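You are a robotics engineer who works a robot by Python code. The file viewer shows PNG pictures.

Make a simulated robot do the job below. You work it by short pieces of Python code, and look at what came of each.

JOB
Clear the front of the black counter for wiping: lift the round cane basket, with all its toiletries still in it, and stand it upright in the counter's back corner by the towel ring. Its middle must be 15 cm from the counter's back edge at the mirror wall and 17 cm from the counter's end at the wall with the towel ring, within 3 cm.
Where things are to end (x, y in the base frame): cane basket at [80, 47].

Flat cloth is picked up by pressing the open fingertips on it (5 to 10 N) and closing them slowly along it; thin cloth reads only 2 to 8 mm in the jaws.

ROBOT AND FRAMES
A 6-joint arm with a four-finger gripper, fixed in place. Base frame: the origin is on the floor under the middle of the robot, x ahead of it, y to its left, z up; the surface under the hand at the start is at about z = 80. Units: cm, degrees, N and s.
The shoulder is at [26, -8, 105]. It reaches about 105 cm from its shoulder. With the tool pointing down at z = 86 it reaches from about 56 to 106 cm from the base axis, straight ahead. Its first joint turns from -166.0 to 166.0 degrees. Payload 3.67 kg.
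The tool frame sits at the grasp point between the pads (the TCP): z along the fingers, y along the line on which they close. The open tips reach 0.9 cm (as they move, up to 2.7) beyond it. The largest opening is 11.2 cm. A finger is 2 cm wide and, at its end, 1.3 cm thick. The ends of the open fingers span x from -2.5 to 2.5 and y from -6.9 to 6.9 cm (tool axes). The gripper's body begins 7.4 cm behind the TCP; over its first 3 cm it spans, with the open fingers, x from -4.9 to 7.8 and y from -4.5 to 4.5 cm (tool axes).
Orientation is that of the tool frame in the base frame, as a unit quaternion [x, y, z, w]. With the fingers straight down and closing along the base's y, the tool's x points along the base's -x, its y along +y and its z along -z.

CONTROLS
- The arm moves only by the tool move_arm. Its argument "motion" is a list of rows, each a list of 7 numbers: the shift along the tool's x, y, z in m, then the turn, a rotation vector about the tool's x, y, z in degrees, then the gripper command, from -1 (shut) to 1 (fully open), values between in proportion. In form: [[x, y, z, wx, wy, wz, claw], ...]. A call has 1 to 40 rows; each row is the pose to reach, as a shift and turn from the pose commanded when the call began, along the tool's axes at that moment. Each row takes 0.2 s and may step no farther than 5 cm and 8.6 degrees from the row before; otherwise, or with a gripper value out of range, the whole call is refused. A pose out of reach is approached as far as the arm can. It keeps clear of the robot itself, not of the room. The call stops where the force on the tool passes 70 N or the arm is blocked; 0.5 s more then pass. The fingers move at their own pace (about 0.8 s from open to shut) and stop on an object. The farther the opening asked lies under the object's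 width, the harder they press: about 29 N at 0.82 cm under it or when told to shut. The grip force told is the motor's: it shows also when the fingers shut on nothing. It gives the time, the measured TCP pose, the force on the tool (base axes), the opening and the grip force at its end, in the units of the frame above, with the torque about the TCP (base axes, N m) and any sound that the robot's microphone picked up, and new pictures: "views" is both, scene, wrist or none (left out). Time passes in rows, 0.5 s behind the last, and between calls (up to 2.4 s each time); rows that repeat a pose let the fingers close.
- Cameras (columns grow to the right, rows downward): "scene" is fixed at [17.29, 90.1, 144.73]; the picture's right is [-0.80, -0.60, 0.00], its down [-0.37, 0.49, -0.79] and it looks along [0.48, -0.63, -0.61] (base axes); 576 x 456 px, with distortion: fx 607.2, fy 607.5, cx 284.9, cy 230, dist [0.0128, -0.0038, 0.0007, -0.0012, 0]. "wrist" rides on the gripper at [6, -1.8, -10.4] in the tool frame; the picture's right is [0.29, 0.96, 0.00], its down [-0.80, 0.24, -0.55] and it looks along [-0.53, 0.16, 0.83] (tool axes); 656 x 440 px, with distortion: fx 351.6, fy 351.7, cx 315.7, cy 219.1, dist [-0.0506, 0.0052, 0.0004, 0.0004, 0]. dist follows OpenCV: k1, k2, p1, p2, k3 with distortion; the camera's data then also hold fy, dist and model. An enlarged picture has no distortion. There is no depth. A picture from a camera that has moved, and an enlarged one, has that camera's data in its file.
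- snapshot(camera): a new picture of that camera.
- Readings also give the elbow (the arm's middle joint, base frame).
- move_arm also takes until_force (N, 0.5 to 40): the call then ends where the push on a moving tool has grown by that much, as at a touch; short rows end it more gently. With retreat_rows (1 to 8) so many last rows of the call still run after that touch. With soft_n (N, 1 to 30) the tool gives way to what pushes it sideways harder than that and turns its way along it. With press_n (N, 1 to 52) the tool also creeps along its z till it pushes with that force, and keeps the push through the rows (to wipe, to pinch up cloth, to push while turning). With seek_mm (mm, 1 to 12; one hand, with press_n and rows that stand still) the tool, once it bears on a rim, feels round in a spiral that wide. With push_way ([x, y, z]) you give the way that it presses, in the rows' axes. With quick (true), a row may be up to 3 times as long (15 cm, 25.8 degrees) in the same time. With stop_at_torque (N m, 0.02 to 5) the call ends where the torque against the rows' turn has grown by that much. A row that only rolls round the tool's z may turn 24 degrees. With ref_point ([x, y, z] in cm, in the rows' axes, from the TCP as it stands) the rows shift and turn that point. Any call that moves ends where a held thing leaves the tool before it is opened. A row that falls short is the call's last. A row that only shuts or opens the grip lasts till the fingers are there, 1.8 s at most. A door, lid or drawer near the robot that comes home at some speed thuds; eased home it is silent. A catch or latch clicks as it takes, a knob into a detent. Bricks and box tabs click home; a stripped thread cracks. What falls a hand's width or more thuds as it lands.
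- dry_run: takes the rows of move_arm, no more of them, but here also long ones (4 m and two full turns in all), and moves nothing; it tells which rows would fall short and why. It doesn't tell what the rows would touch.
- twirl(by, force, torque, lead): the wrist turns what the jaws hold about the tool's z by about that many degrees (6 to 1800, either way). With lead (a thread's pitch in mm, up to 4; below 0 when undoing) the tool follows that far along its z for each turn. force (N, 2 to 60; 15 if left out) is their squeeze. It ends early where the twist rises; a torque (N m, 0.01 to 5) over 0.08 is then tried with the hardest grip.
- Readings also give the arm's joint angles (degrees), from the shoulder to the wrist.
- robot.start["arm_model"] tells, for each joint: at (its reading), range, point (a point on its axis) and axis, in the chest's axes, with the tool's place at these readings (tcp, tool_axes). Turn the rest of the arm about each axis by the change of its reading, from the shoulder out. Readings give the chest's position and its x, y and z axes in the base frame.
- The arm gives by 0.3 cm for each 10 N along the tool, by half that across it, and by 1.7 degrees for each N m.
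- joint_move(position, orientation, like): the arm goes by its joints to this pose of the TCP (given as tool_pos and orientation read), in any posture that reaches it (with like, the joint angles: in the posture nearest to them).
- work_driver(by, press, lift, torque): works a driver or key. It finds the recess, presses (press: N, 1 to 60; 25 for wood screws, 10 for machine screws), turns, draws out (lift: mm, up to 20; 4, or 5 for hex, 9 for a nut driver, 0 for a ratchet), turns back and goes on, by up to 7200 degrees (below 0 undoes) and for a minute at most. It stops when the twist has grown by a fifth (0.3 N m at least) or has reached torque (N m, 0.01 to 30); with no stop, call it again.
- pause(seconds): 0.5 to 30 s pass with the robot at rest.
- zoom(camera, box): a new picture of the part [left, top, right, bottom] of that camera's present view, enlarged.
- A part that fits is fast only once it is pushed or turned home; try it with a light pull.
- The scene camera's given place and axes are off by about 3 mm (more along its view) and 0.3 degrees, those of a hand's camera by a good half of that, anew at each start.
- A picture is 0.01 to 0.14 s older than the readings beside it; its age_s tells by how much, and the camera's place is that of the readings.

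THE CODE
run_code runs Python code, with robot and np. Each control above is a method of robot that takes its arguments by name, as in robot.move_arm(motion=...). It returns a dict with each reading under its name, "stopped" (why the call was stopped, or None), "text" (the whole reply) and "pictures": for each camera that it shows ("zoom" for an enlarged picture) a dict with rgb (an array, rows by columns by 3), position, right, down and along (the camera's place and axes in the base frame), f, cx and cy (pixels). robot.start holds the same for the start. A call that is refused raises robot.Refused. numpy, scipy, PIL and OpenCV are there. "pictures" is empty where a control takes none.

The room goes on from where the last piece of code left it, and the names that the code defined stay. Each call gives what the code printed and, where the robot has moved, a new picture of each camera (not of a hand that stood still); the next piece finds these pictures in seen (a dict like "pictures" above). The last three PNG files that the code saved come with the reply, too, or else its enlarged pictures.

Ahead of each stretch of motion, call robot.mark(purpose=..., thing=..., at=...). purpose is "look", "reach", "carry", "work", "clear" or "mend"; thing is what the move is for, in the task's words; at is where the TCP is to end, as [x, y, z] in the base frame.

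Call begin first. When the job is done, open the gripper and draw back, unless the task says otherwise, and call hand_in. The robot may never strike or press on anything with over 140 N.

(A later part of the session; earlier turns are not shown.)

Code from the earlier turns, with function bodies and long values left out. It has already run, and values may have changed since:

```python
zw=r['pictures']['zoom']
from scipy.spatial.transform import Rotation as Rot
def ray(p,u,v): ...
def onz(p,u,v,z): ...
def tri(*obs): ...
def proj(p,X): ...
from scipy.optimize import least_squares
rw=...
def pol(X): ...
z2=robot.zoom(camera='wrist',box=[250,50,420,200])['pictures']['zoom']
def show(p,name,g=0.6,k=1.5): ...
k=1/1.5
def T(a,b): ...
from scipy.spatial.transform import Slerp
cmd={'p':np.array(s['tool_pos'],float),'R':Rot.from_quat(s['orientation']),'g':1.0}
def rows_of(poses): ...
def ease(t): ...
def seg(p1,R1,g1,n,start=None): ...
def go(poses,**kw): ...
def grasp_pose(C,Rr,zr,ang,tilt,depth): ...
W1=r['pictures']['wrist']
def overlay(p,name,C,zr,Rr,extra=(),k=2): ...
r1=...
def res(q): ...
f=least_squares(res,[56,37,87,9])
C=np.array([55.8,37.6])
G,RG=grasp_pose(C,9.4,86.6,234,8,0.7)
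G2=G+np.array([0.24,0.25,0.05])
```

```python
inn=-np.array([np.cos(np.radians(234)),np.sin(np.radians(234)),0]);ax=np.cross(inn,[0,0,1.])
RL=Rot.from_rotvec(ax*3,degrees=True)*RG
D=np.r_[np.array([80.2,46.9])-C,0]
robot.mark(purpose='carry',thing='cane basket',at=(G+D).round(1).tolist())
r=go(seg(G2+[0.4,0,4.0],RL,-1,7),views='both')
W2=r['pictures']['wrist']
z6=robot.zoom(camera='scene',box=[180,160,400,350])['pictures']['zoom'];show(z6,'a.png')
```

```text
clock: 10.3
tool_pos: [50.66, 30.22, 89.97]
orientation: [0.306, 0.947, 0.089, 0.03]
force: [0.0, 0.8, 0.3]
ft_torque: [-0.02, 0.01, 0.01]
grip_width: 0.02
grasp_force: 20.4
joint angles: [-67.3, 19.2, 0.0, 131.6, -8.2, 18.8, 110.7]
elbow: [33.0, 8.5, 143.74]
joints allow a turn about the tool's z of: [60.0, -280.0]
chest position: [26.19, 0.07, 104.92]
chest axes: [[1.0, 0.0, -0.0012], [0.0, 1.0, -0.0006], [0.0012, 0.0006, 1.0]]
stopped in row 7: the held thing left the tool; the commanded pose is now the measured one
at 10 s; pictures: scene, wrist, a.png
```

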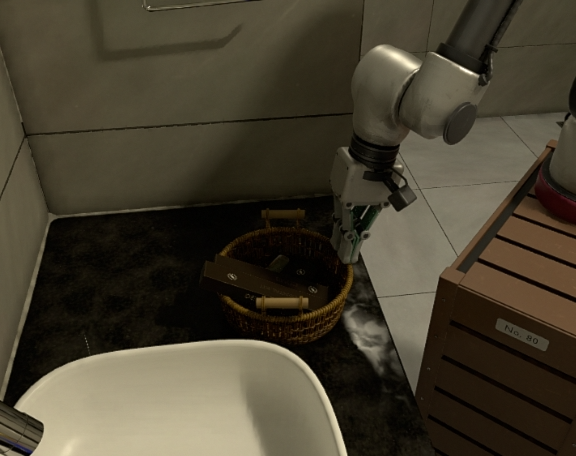

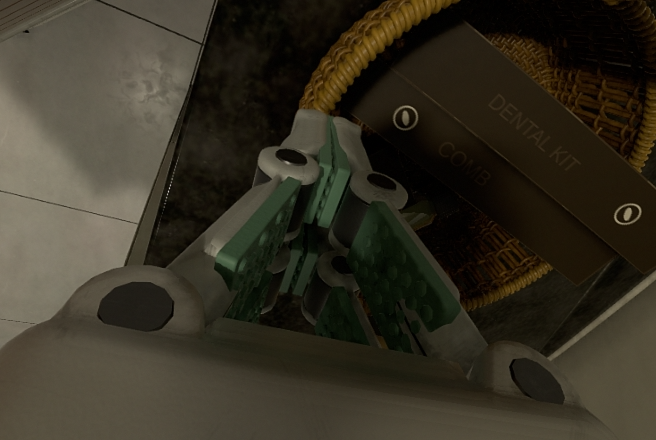

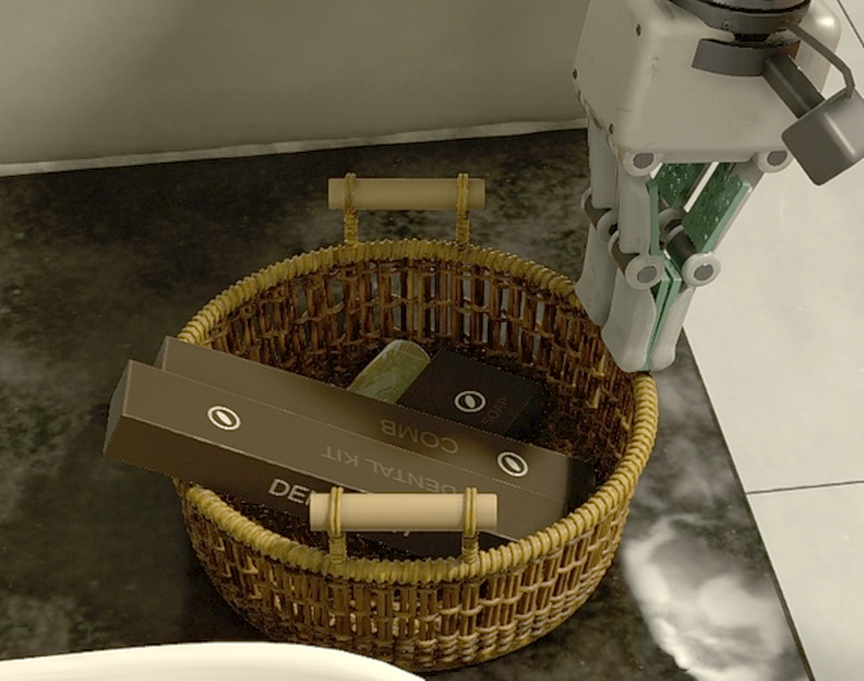

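```python
import os;print(sorted(os.listdir('.')))
print(robot.pause(seconds=0.5)['text']) if False else None
z7=robot.zoom(camera='scene',box=[320,190,400,275])['pictures']['zoom'];show(z7,'a.png')
z8=robot.zoom(camera='scene',box=[240,195,330,275])['pictures']['zoom'];show(z8,'b.png')
z9=robot.zoom(camera='wrist',box=[230,60,460,330])['pictures']['zoom'];show(z9,'c.png')
print('comb logo',onz(W2,405,118,82.93),'dental',onz(W2,627,214,88.39))
```

```text
['.link', '.mark', '.new', '.shown', 'a.png', 'b.png', 'c.png', 'now.json', 'pics', 'printed.txt', 's.png', 'w.png']
comb logo [52.57543548 35.93521385 82.93      ] dental [59.7307382  45.17504947 88.39      ]
at 10 s; pictures: a.png, b.png, c.png
```

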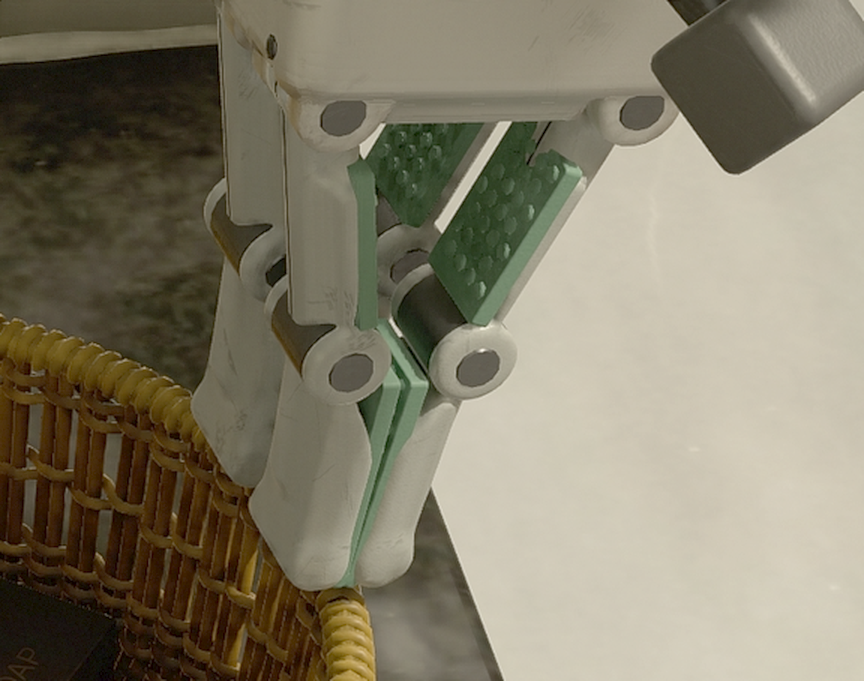

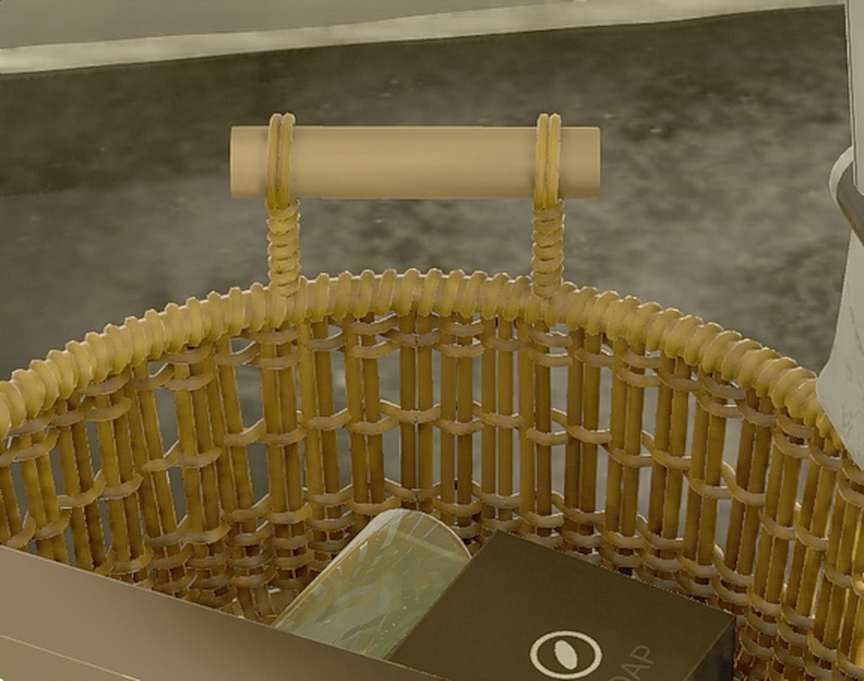

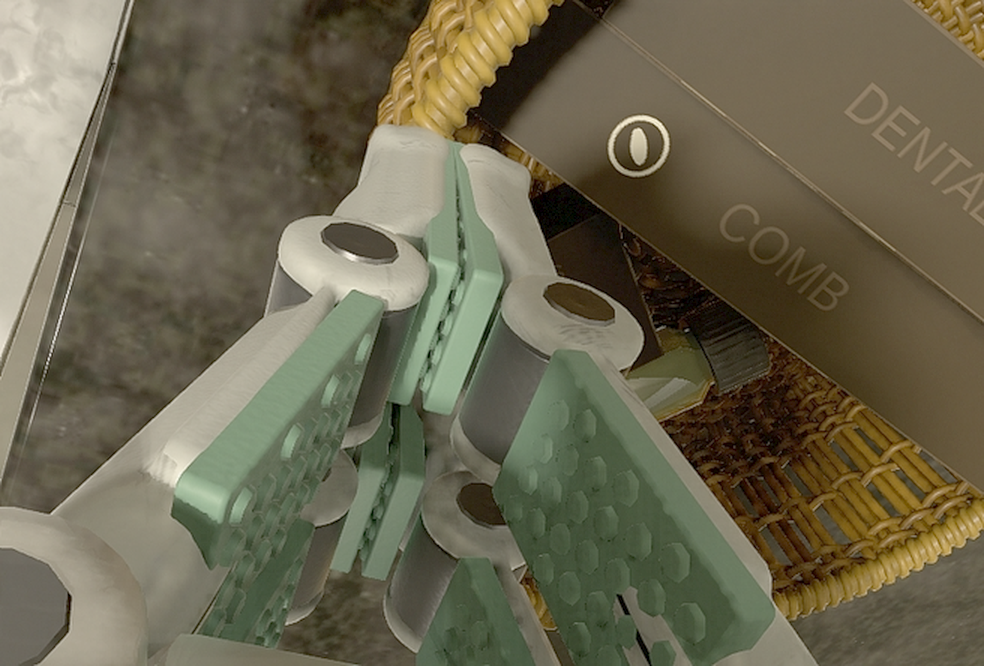

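```python
Rn=Rot.from_quat(r['orientation']);pn=np.array(r['tool_pos'])
def tl(X): return Rn.inv().apply(X-pn).round(2)
def onx(p,u,v,x):
    o,d=ray(p,u,v);o=Rn.inv().apply(o-pn);d=Rn.inv().apply(d);return (o+d*(x-o[0])/d[0]).round(2)
for n,a,b in [('padtop',(406,378),(467,267)),('tip',(348,586),(457,143)),('kn in',(348,373),(580,302)),('kn out',(478,367),(360,243)),('prox pad low out',(470,322),(388,303))]:
    X,e=tri((z7,a[0]*k,a[1]*k),(z9,b[0]*k,b[1]*k));print(n,tl(X),e,onx(z9,b[0]*k,b[1]*k,2.5))
r2=[(320,100),(340,68),(370,40),(405,17),(440,1),(480,298),(510,286),(540,270),(642,160),(651,125)]
for z in(86.4,86.6,86.8):
    P=np.array([onz(W2,u,v,z) for u,v in r2])
    g=least_squares(lambda q:np.hypot(P[:,0]-q[0],P[:,1]-q[1])-q[2],[56,37,9]);print(z,g.x.round(2),g.fun.std().round(3))
print('soap corner',tri((W1,668/2,335/2),(z2,329*k,343*k)))
print('dent corners',tri((W1,912/2,50/2),(z2,812*k,120*k)),tri((W1,791/2,134/2),(z2,646*k,191*k)))
for z in (82.4,83): print('soap now',onz(z9,548*k,238*k,z),onz(z9,608*k,213*k,z))
overlay(W2,'w.png',[56.35,37.7],86.55,9.55)
```

```text
padtop [ 2.07  0.04 -2.21] [0.44, 0.44] [ 2.5  -0.28 -2.31]
tip [2.16 0.06 2.2 ] [0.33, 0.33] [ 2.5  -0.22  1.87]
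kn in [ 2.11  1.26 -2.37] [0.42, 0.42] [ 2.5   0.96 -2.4 ]
kn out [ 2.25 -1.16 -2.61] [0.39, 0.39] [ 2.5  -1.41 -2.44]
prox pad low out [ 2.08 -0.82 -3.42] [0.39, 0.39] [ 2.5  -1.08 -3.55]
86.4 [56.05 38.06  9.57] 0.181
86.6 [55.86 37.95  9.43] 0.178
86.8 [55.68 37.84  9.29] 0.175
soap corner (array([54.44, 30.06, 82.44]), [0.01, 0.01])
dent corners (array([46.38, 35.89, 89.95]), [0.0, 0.0]) (array([49.51, 35.42, 82.48]), [0.03, 0.03])
soap now [54.23128697 33.65389788 82.4       ] [54.19695877 35.15298517 82.4       ]
soap now [53.86426901 33.55226734 83.        ] [53.83112591 34.99960248 83.        ]
at 10 s; pictures: w.png
```

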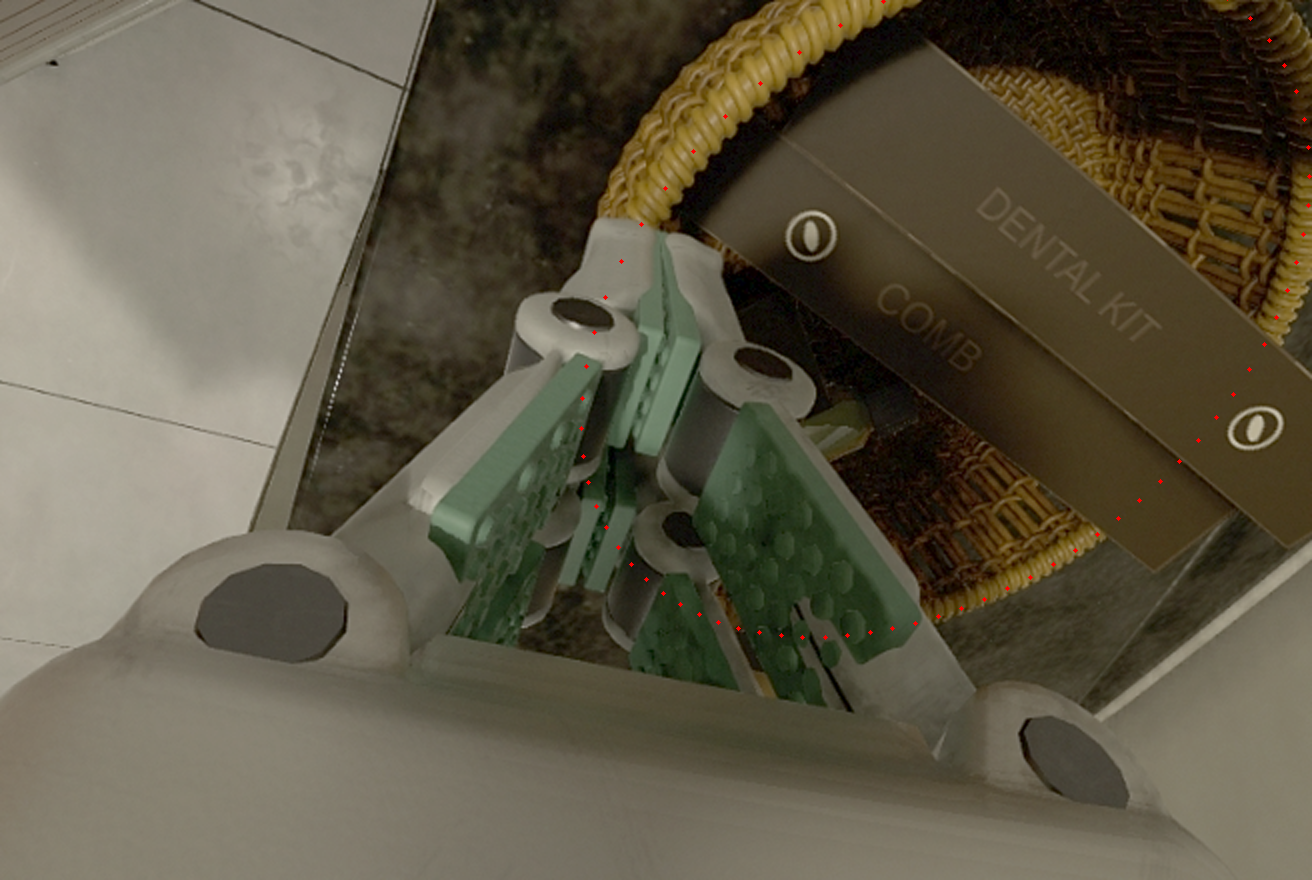

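```python
C=np.array([56.3,37.8])
G,RG=grasp_pose(C,9.4,86.55,233,11,2.0)
print(G)
robot.mark(purpose='mend',thing='cane basket',at=G.round(1).tolist())
Gc=G+np.array([0.15,0.1,0])
pre=Gc-RG.apply([0,0,5.4]);print(pre,cmd['p'])
a=[(p,R,-0.5) for p,R,g in seg(pre,RG,-0.5,3)]
r=go(a+seg(Gc,RG,-0.5,7,start=a[-1]),until_force=4,views='none')
show(robot.zoom(camera='scene',box=[270,190,410,330])['pictures']['zoom'],'a.png')
zb=robot.zoom(camera='wrist',box=[170,30,500,340])['pictures']['zoom'];show(zb,'b.png')
```

```text
[50.87260222 30.59759988 84.58674563]
[50.40251093 29.87471095 89.88753242] [50.66 30.22 89.97]
clock: 13.9
tool_pos: [51.03, 30.77, 84.96]
orientation: [0.316, 0.944, 0.09, 0.032]
force: [0.5, -0.5, 1.6]
ft_torque: [-0.01, -0.04, -0.01]
grip_width: 2.81
grasp_force: 0.2
joint angles: [-66.8, 26.0, 0.0, 133.3, -16.2, 10.4, 119.5]
elbow: [34.71, 12.24, 141.33]
joints allow a turn about the tool's z of: [50.0, -290.0]
chest position: [26.19, 0.07, 104.92]
chest axes: [[1.0, 0.0, -0.0012], [0.0, 1.0, -0.0007], [0.0012, 0.0007, 1.0]]
stopped in row 10: the force on the tool changed by as much as was asked; the commanded pose now lies on the row's line, as far along as the tool got
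at 14 s; pictures: scene, wrist, a.png, b.png
```

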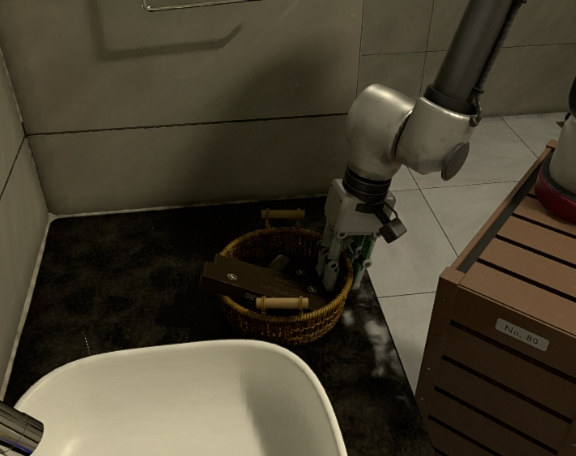

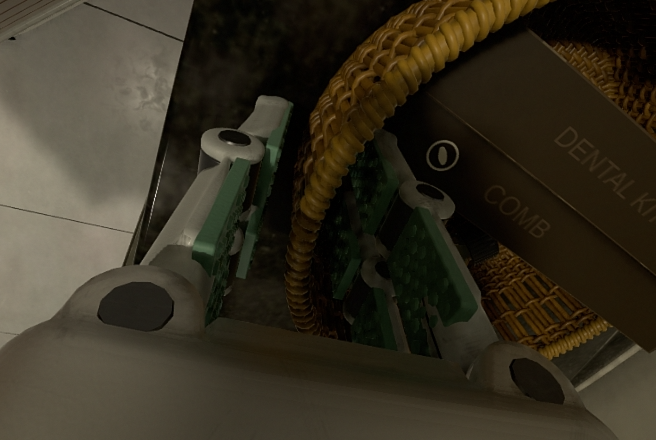

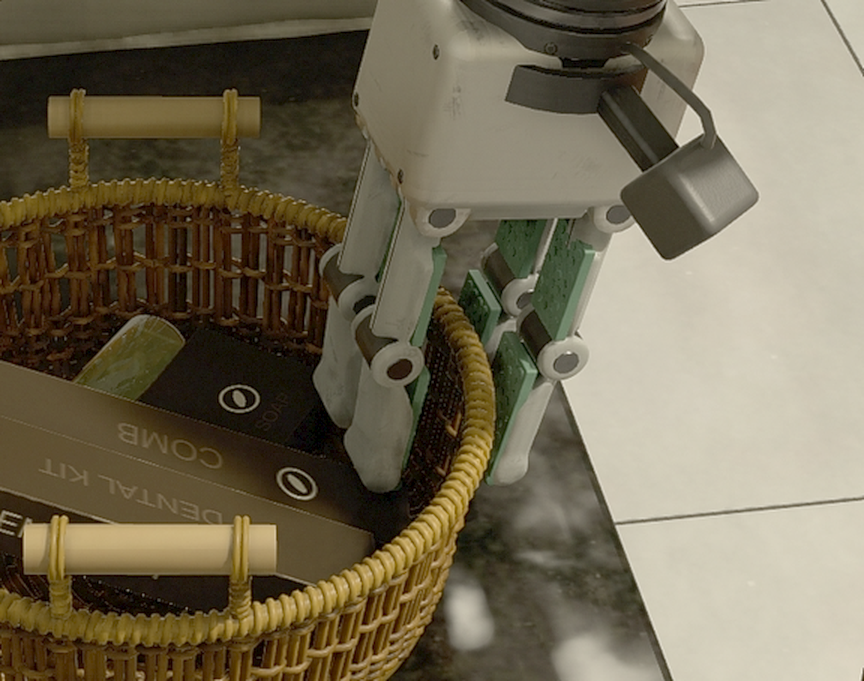

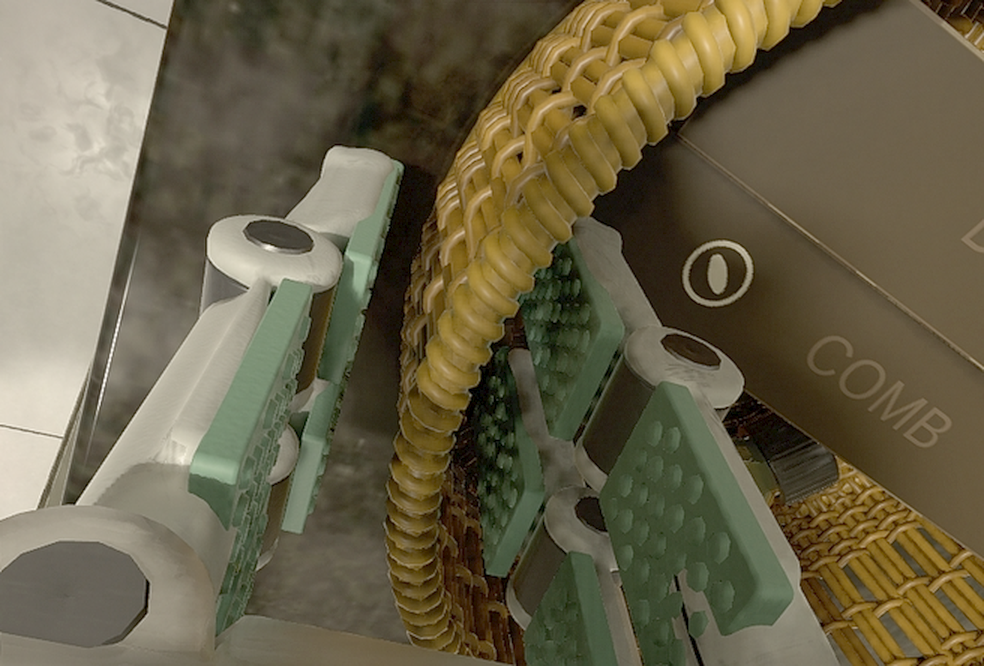

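```python
robot.mark(purpose='mend',thing='cane basket',at=cmd['p'].round(1).tolist())
r=go([(cmd['p'],cmd['R'],-1)],views='both')
W3=r['pictures']['wrist'];r3=r
show(robot.zoom(camera='scene',box=[300,215,400,305])['pictures']['zoom'],'a.png')
zb=robot.zoom(camera='wrist',box=[200,70,460,340])['pictures']['zoom'];show(zb,'b.png')
```

```text
clock: 14.7
tool_pos: [51.09, 30.66, 85.1]
orientation: [0.318, 0.944, 0.088, 0.033]
force: [0.7, 1.0, 4.1]
mean force: [0.12, 0.36, 2.6]
ft_torque: [-0.15, 0.0, -0.01]
grip_width: 1.06
grasp_force: 28.7
joint angles: [-66.9, 25.8, 0.0, 133.3, -16.0, 10.7, 119.4]
elbow: [34.55, 12.09, 141.21]
joints allow a turn about the tool's z of: [50.0, -290.0]
chest position: [26.19, 0.07, 104.92]
chest axes: [[1.0, 0.0, -0.0012], [0.0, 1.0, -0.0007], [0.0012, 0.0007, 1.0]]
at 15 s; pictures: scene, wrist, a.png, b.png
```

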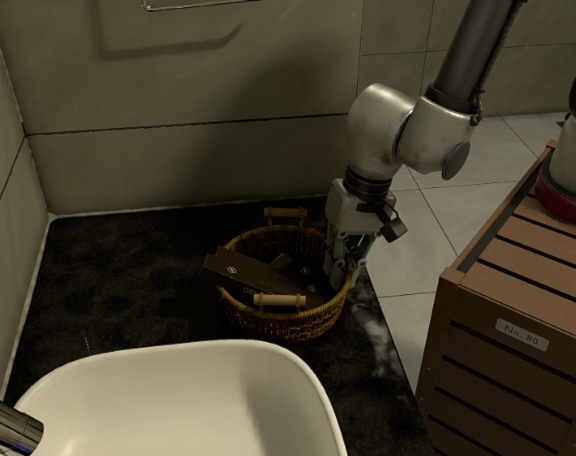

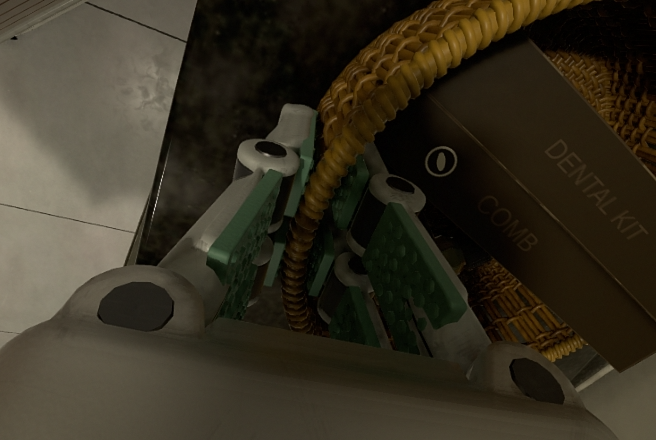

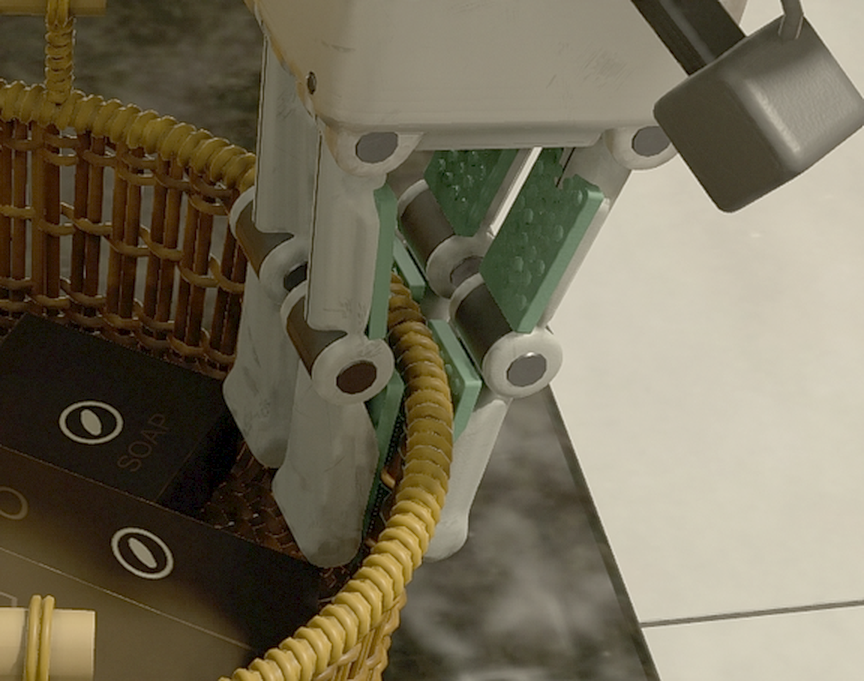

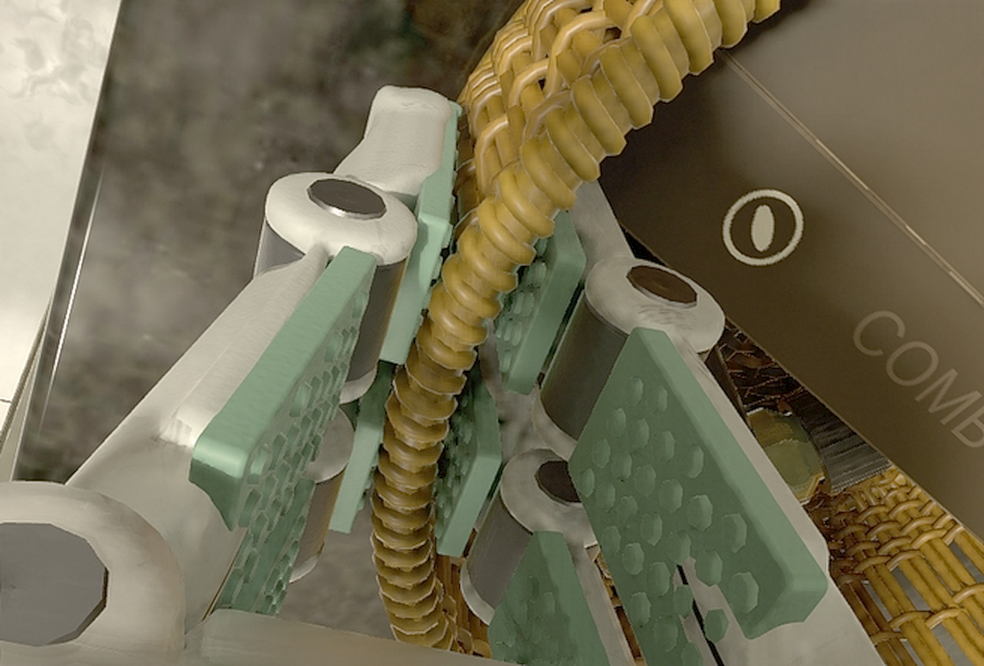

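```python
Gg=np.array(r3['tool_pos'])
D=np.r_[np.array([80.2,46.9])-C,0]
robot.mark(purpose='carry',thing='cane basket',at=(Gg+D).round(1).tolist())
r=go(seg(cmd['p']+[0,0,2.0],cmd['R'],-1,6),views='both')
W4=r['pictures']['wrist'];r4=r
z6=robot.zoom(camera='scene',box=[180,160,400,350])['pictures']['zoom'];show(z6,'a.png')
zb=robot.zoom(camera='wrist',box=[200,70,460,340])['pictures']['zoom'];show(zb,'b.png')
```

```text
clock: 16.5
tool_pos: [51.12, 30.67, 86.89]
orientation: [0.316, 0.944, 0.09, 0.03]
force: [-0.5, 0.2, -1.5]
ft_torque: [-0.12, 0.11, 0.01]
grip_width: 1.06
grasp_force: 28.8
joint angles: [-67.0, 23.5, 0.0, 132.1, -11.1, 14.1, 114.5]
elbow: [34.04, 11.17, 142.2]
joints allow a turn about the tool's z of: [60.0, -290.0]
chest position: [26.2, 0.08, 104.92]
chest axes: [[1.0, 0.0, -0.0013], [0.0, 1.0, -0.0007], [0.0013, 0.0007, 1.0]]
at 16 s; pictures: scene, wrist, a.png, b.png
```

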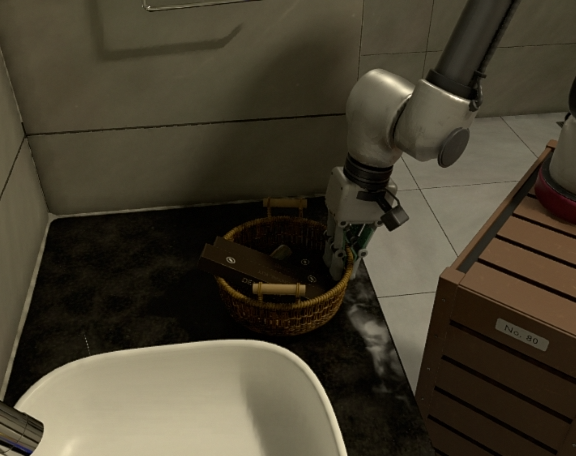

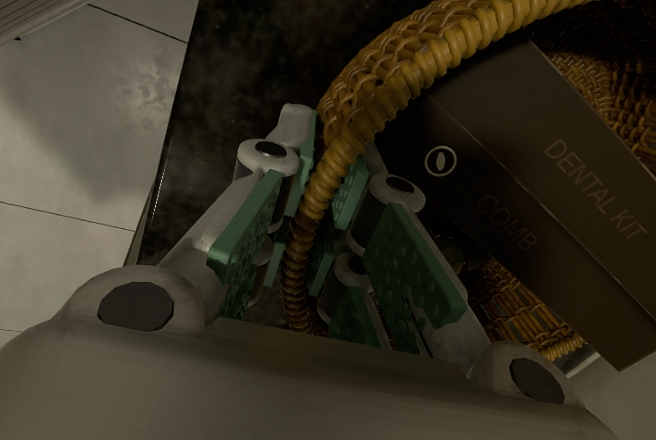

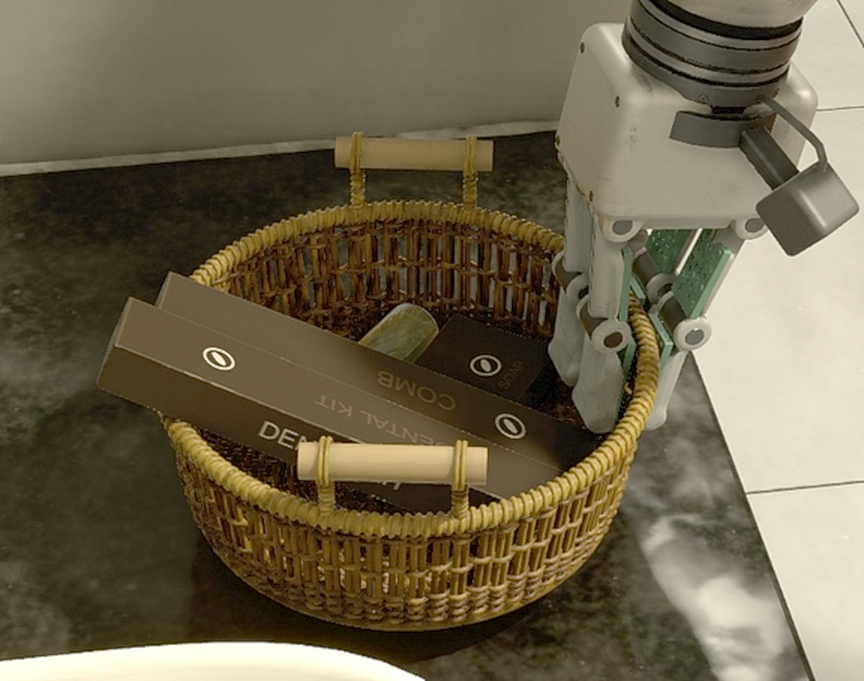

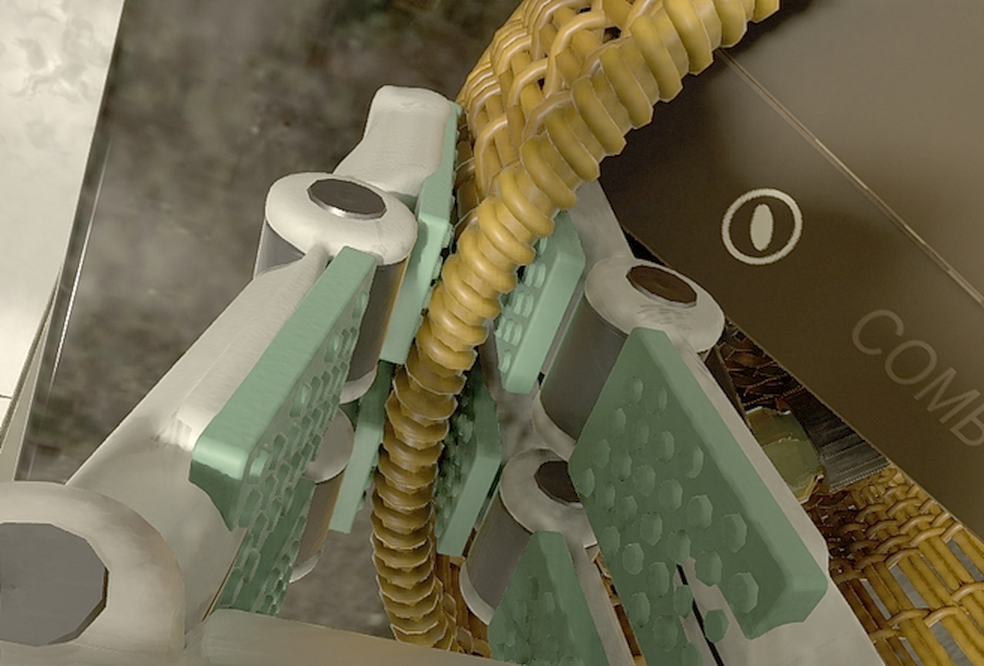

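```python
A=[((329,193),(335,151),89.8),((485,193),(493,156),89.8),((311,512),(298,462),89.8),((496,512),(487,466),89.8),((224,418),(218,358),89.0),((513,463),(510,426),83.6),((470,401),(485,364),83.0),((129,360),(129,297),90.6)]
X=np.array([onz(z6,a[0]*k,a[1]*k,z) for a,b,z in A]);U=np.array([b for a,b,z in A])*k
B=[((405,118),(440.5,160.5),82.93),((577,285),(620,371),89.0)]
Xw=np.array([onz(W2,*a,z) for a,b,z in B]);Uw=np.array([b for a,b,z in B])
c0=np.r_[C,80.]
def res(q):
    R=Rot.from_rotvec(q[:3],degrees=True)
    return np.r_[(proj(z6,R.apply(X-c0)+c0+q[3:])-U).ravel(),0.5*(proj(W4,R.apply(Xw-c0)+c0+q[3:])-Uw).ravel()]
f=least_squares(res,np.zeros(6));print(f.x.round(2),f.fun.round(1))
Rb=Rot.from_rotvec(f.x[:3],degrees=True);cb=c0+f.x[3:]
nb=Rb.apply([0,0,1]);axl=np.cross(nb,[0,0,1.]);Rlev=Rot.from_rotvec(axl/np.linalg.norm(axl)*np.arcsin(np.linalg.norm(axl)))
print('level by',Rlev.as_rotvec(degrees=True))
# counter edges
zc=robot.zoom(camera='scene',box=[0,180,360,420])['pictures']['zoom'];show(zc,'a.png',k=2)
goal=np.array([80.1,46.9,80.])
Pend=goal+Rlev.apply(np.array(r4['tool_pos'])-cb);Rend=Rlev*cmd['R']
print(Pend,cmd['p'],r4['tool_pos'])
print(robot.dry_run(motion=rows_of([(Pend+[0,0,4],Rend,-1),(Pend,Rend,-1)]))['text'])
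```

```text
[ 0.9  -0.05 -2.93  0.38 -0.37  1.76] [ 4.3 -0.8  3.3 -0.2 -0.1 -3.8 -2.1 -1.2  0.9  3.5  1.7 -0.4 -7.   0.1
 -1.3  2.9 -4.   1.1  4.1 -1.7]
level by [-0.89806016  0.06987702  0.        ]
[74.5459703  40.22408307 85.23720153] [51.03 30.77 86.96] [51.12, 30.67, 86.89]
every row is in reach
at 16 s; pictures: scene, wrist, a.png
```

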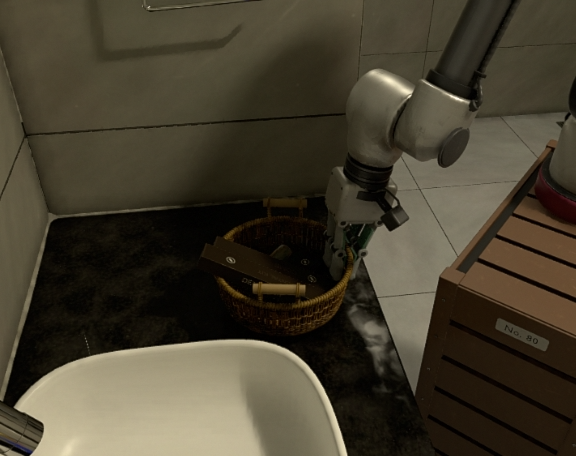

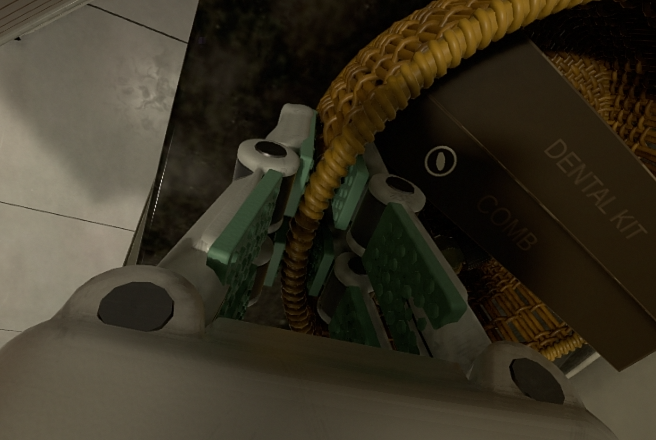

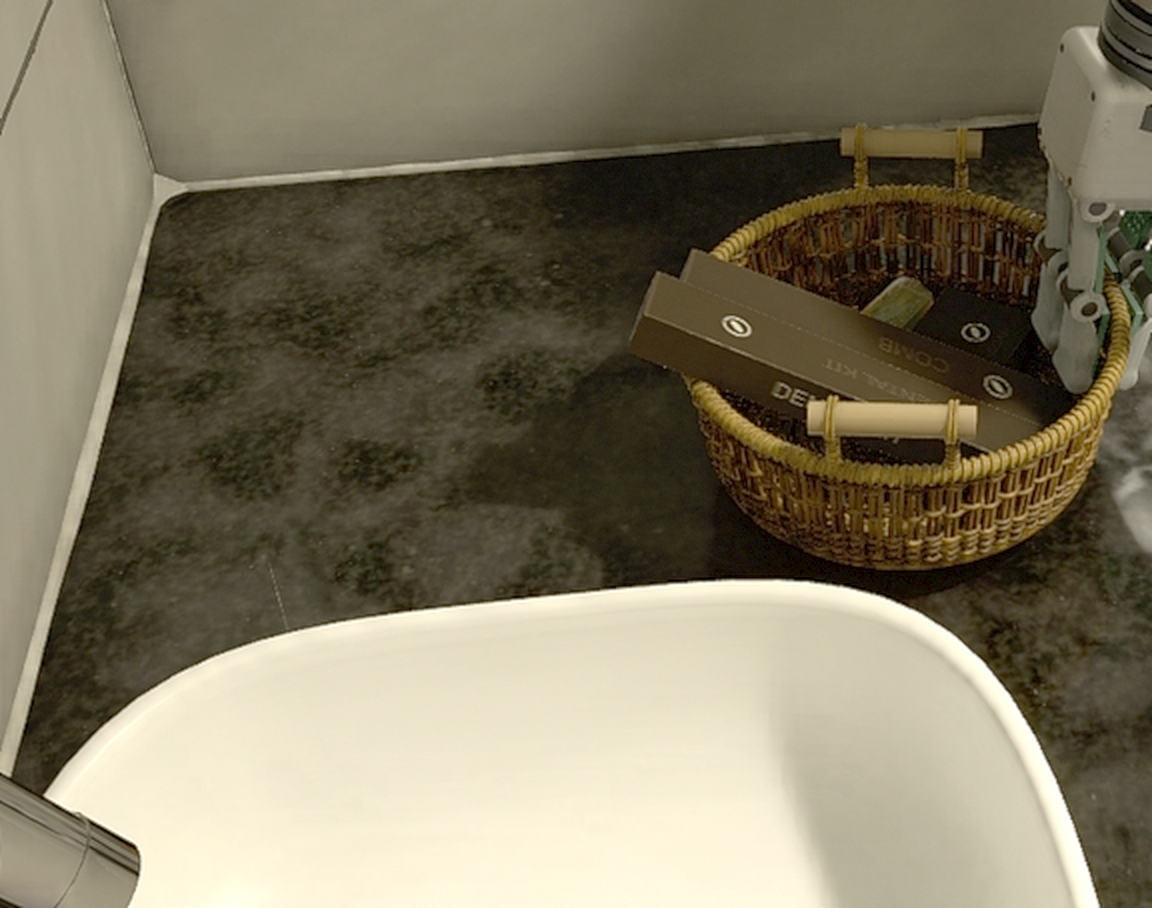

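```python
inn=-np.array([np.cos(np.radians(233)),np.sin(np.radians(233)),0]);ax=np.cross(inn,[0,0,1.])
Rend=Rot.from_rotvec(-ax*1.8,degrees=True)*cmd['R']
Pend=np.array([74.45,40.15,85.0])
robot.mark(purpose='carry',thing='cane basket',at=Pend.tolist())
p0=cmd['p'].copy();p3=Pend+[0,0,1.3];p1=p0+[4,1.2,3.6];p2=p3+[-3,-1.2,4.0]
sl=Slerp([0,1],Rot.concatenate([cmd['R'],Rend]))
poses=[]
for t in ease(np.arange(1,17)/16):
    poses.append(((1-t)**3*p0+3*(1-t)**2*t*p1+3*(1-t)*t*t*p2+t**3*p3,sl(t),-1))
r=go(poses,views='both')
z10=robot.zoom(camera='scene',box=[20,150,260,340])['pictures']['zoom'];show(z10,'a.png')
```

```text
clock: 20.1
tool_pos: [74.39, 40.05, 86.26]
orientation: [0.317, 0.945, 0.077, 0.027]
force: [0.1, -0.8, -1.4]
ft_torque: [-0.13, 0.13, -0.02]
grip_width: 1.06
grasp_force: 28.3
joint angles: [-50.5, 45.6, 0.0, 85.7, 0.4, 39.2, 87.4]
elbow: [47.47, 17.47, 131.91]
joints allow a turn about the tool's z of: [80.0, -260.0]
chest position: [26.16, 0.11, 104.88]
chest axes: [[1.0, 0.0, -0.0016], [0.0, 1.0, -0.0011], [0.0016, 0.0011, 1.0]]
at 20 s; pictures: scene, wrist, a.png
```

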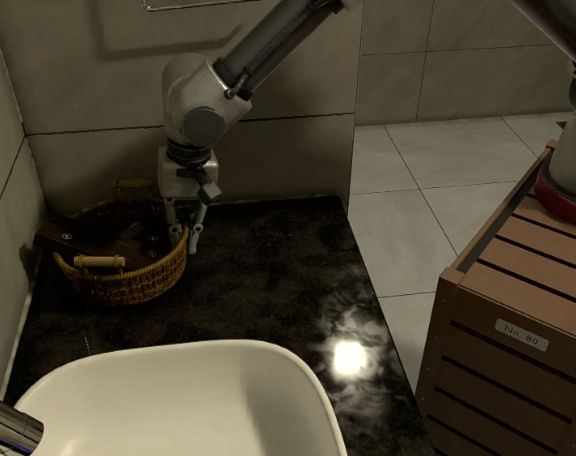

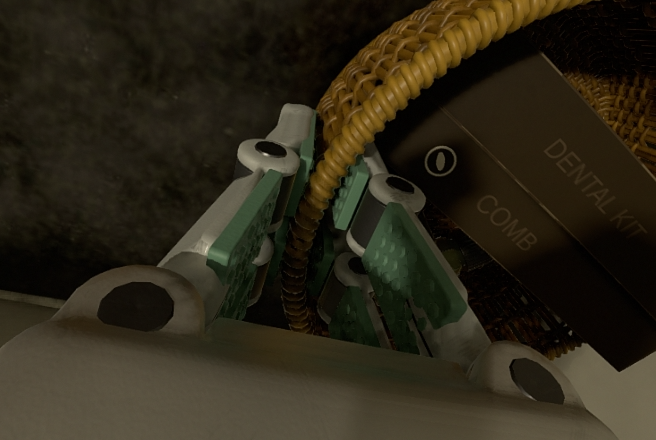

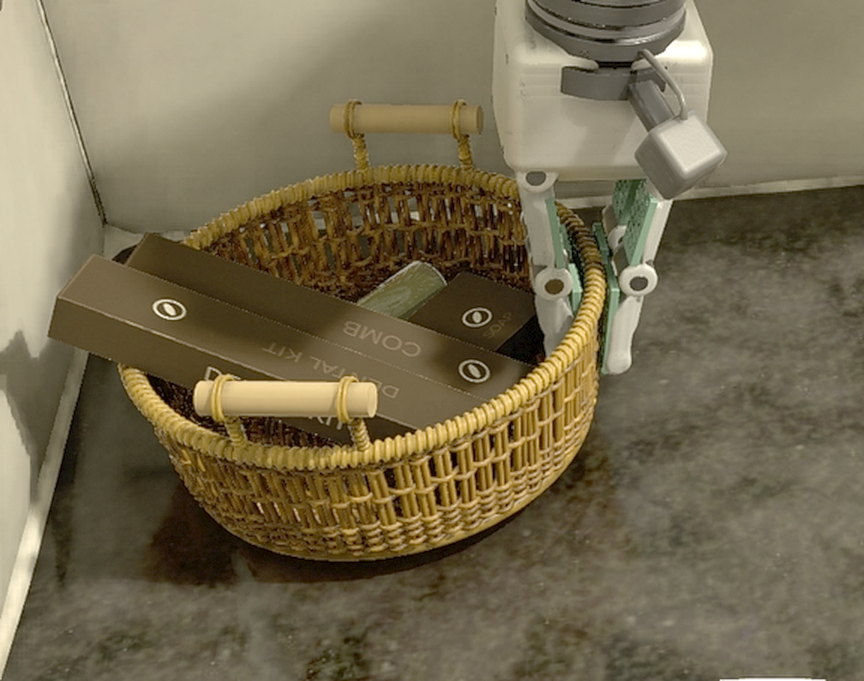

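```python
e1,e2=onz(zc,200/2,187/2,80),onz(zc,1020/2,121/2,80)
b1,b2=onz(zc,150/2,225/2,80),onz(zc,8/2,760/2,80)
def dl(P,a,b): d=(b-a)[:2]/np.linalg.norm((b-a)[:2]);v=P[:2]-a[:2];return round(abs(float(d[0]*v[1]-d[1]*v[0])),2)
def fitrim(p,pts,z):
    P=np.array([onz(p,u*k,v*k,z) for u,v in pts])
    g=least_squares(lambda q:np.hypot(P[:,0]-q[0],P[:,1]-q[1])-q[2],[80,47,9])
    print(z,g.x.round(2),g.fun.std().round(2),'back',dl(g.x,b1,b2),'end',dl(g.x,e1,e2))
pts=[(200,240),(260,205),(330,181),(410,173),(490,181),(580,232),(596,280),(578,335),(530,385),(450,428),(380,452),(300,458),(220,448),(165,420),(132,380)]
for z in(87.8,88.2,88.6):fitrim(z10,pts,z)
```

```text
87.8 [80.78 46.93  9.67] 0.15 back 14.81 end 17.17
88.2 [80.34 47.24  9.6 ] 0.15 back 14.91 end 17.7
88.6 [79.89 47.54  9.53] 0.15 back 15.0 end 18.23
at 20 s; pictures: none, as the robot has not moved
```

```python
robot.mark(purpose='carry',thing='cane basket',at=[74.6,39.9,85.0])
r=go(seg(np.array([74.65,39.92,84.7]),cmd['R'],-1,6),until_force=3,views='none')
z10=robot.zoom(camera='scene',box=[20,150,260,340])['pictures']['zoom'];show(z10,'a.png')
```

```text
clock: 22.0
tool_pos: [74.68, 39.86, 84.92]
orientation: [0.316, 0.945, 0.082, 0.029]
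force: [-0.1, 0.5, -1.1]
ft_torque: [-0.02, 0.01, 0.04]
grip_width: 1.06
grasp_force: 28.2
joint angles: [-50.3, 46.5, 0.0, 86.5, 0.3, 37.1, 87.0]
elbow: [47.16, 17.54, 131.18]
joints allow a turn about the tool's z of: [80.0, -260.0]
chest position: [26.16, 0.11, 104.88]
chest axes: [[1.0, 0.0, -0.0016], [0.0, 1.0, -0.0011], [0.0016, 0.0011, 1.0]]
stopped in row 6: the force on the tool changed by as much as was asked; the commanded pose now lies on the row's line, as far along as the tool got
at 22 s; pictures: scene, wrist, a.png
```

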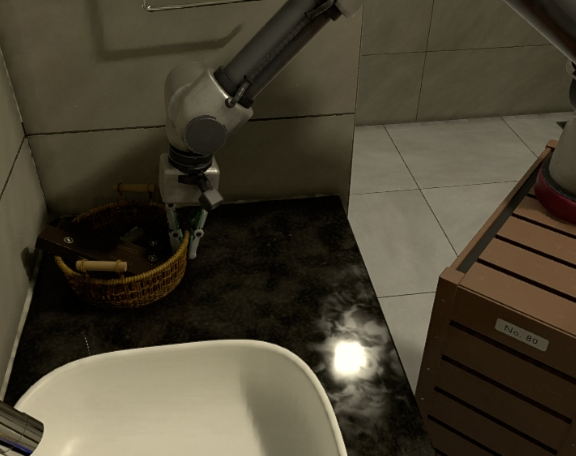

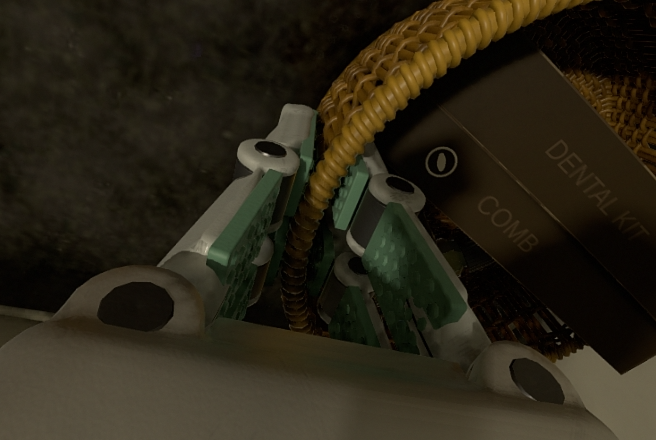

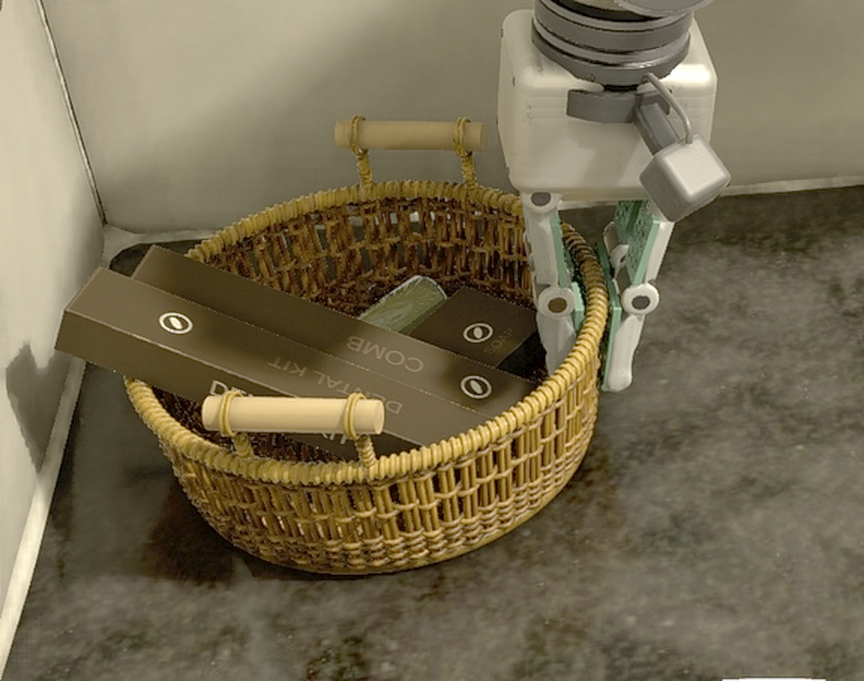

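```python
p0=cmd['p'].copy();R0=cmd['R'];zt=R0.apply([0,0,1.])
p3=p0+np.array([-8,-5,16.])
robot.mark(purpose='clear',thing='cane basket',at=p3.round(1).tolist())
r=go([(p0,R0,-0.56)])
if r['grip_width']>2.0:
    p1=p0-zt*8;p2=p0-zt*13
    poses=[]
    for t in ease(np.arange(1,13)/12):
        p=(1-t)**3*p0+3*(1-t)**2*t*p1+3*(1-t)*t*t*p2+t**3*p3
        poses.append((p,R0,-0.56 if p[2]<96 else 1.0))
    r=go(poses,views='both')
z11=robot.zoom(camera='scene',box=[20,150,260,340])['pictures']['zoom'];show(z11,'a.png')
show(r['pictures']['wrist'],'b.png')
```

```text
clock: 22.7
tool_pos: [74.49, 40.03, 85.09]
orientation: [0.316, 0.945, 0.077, 0.027]
force: [0.2, 0.0, 0.4]
mean force: [0.0, 0.22, -0.42]
ft_torque: [0.02, -0.04, -0.02]
grip_width: 2.44
grasp_force: 0.0
joint angles: [-50.3, 46.6, 0.0, 86.1, 0.5, 37.9, 86.9]
elbow: [47.67, 17.89, 131.17]
joints allow a turn about the tool's z of: [80.0, -260.0]
chest position: [26.15, 0.11, 104.88]
chest axes: [[1.0, 0.0, -0.0016], [0.0, 1.0, -0.001], [0.0016, 0.001, 1.0]]
clock: 25.5
tool_pos: [66.75, 35.16, 101.12]
orientation: [0.316, 0.945, 0.078, 0.028]
force: [0.0, -0.8, 0.7]
ft_torque: [0.0, 0.0, -0.02]
grip_width: 11.18
grasp_force: 0.0
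joint angles: [-53.4, 24.6, 0.0, 98.8, -0.3, 47.2, 90.6]
elbow: [38.73, 8.98, 142.03]
joints allow a turn about the tool's z of: [80.0, -260.0]
chest position: [26.14, 0.08, 104.89]
chest axes: [[1.0, 0.0, -0.0014], [0.0, 1.0, -0.0007], [0.0014, 0.0007, 1.0]]
at 26 s; pictures: scene, wrist, a.png, b.png
```

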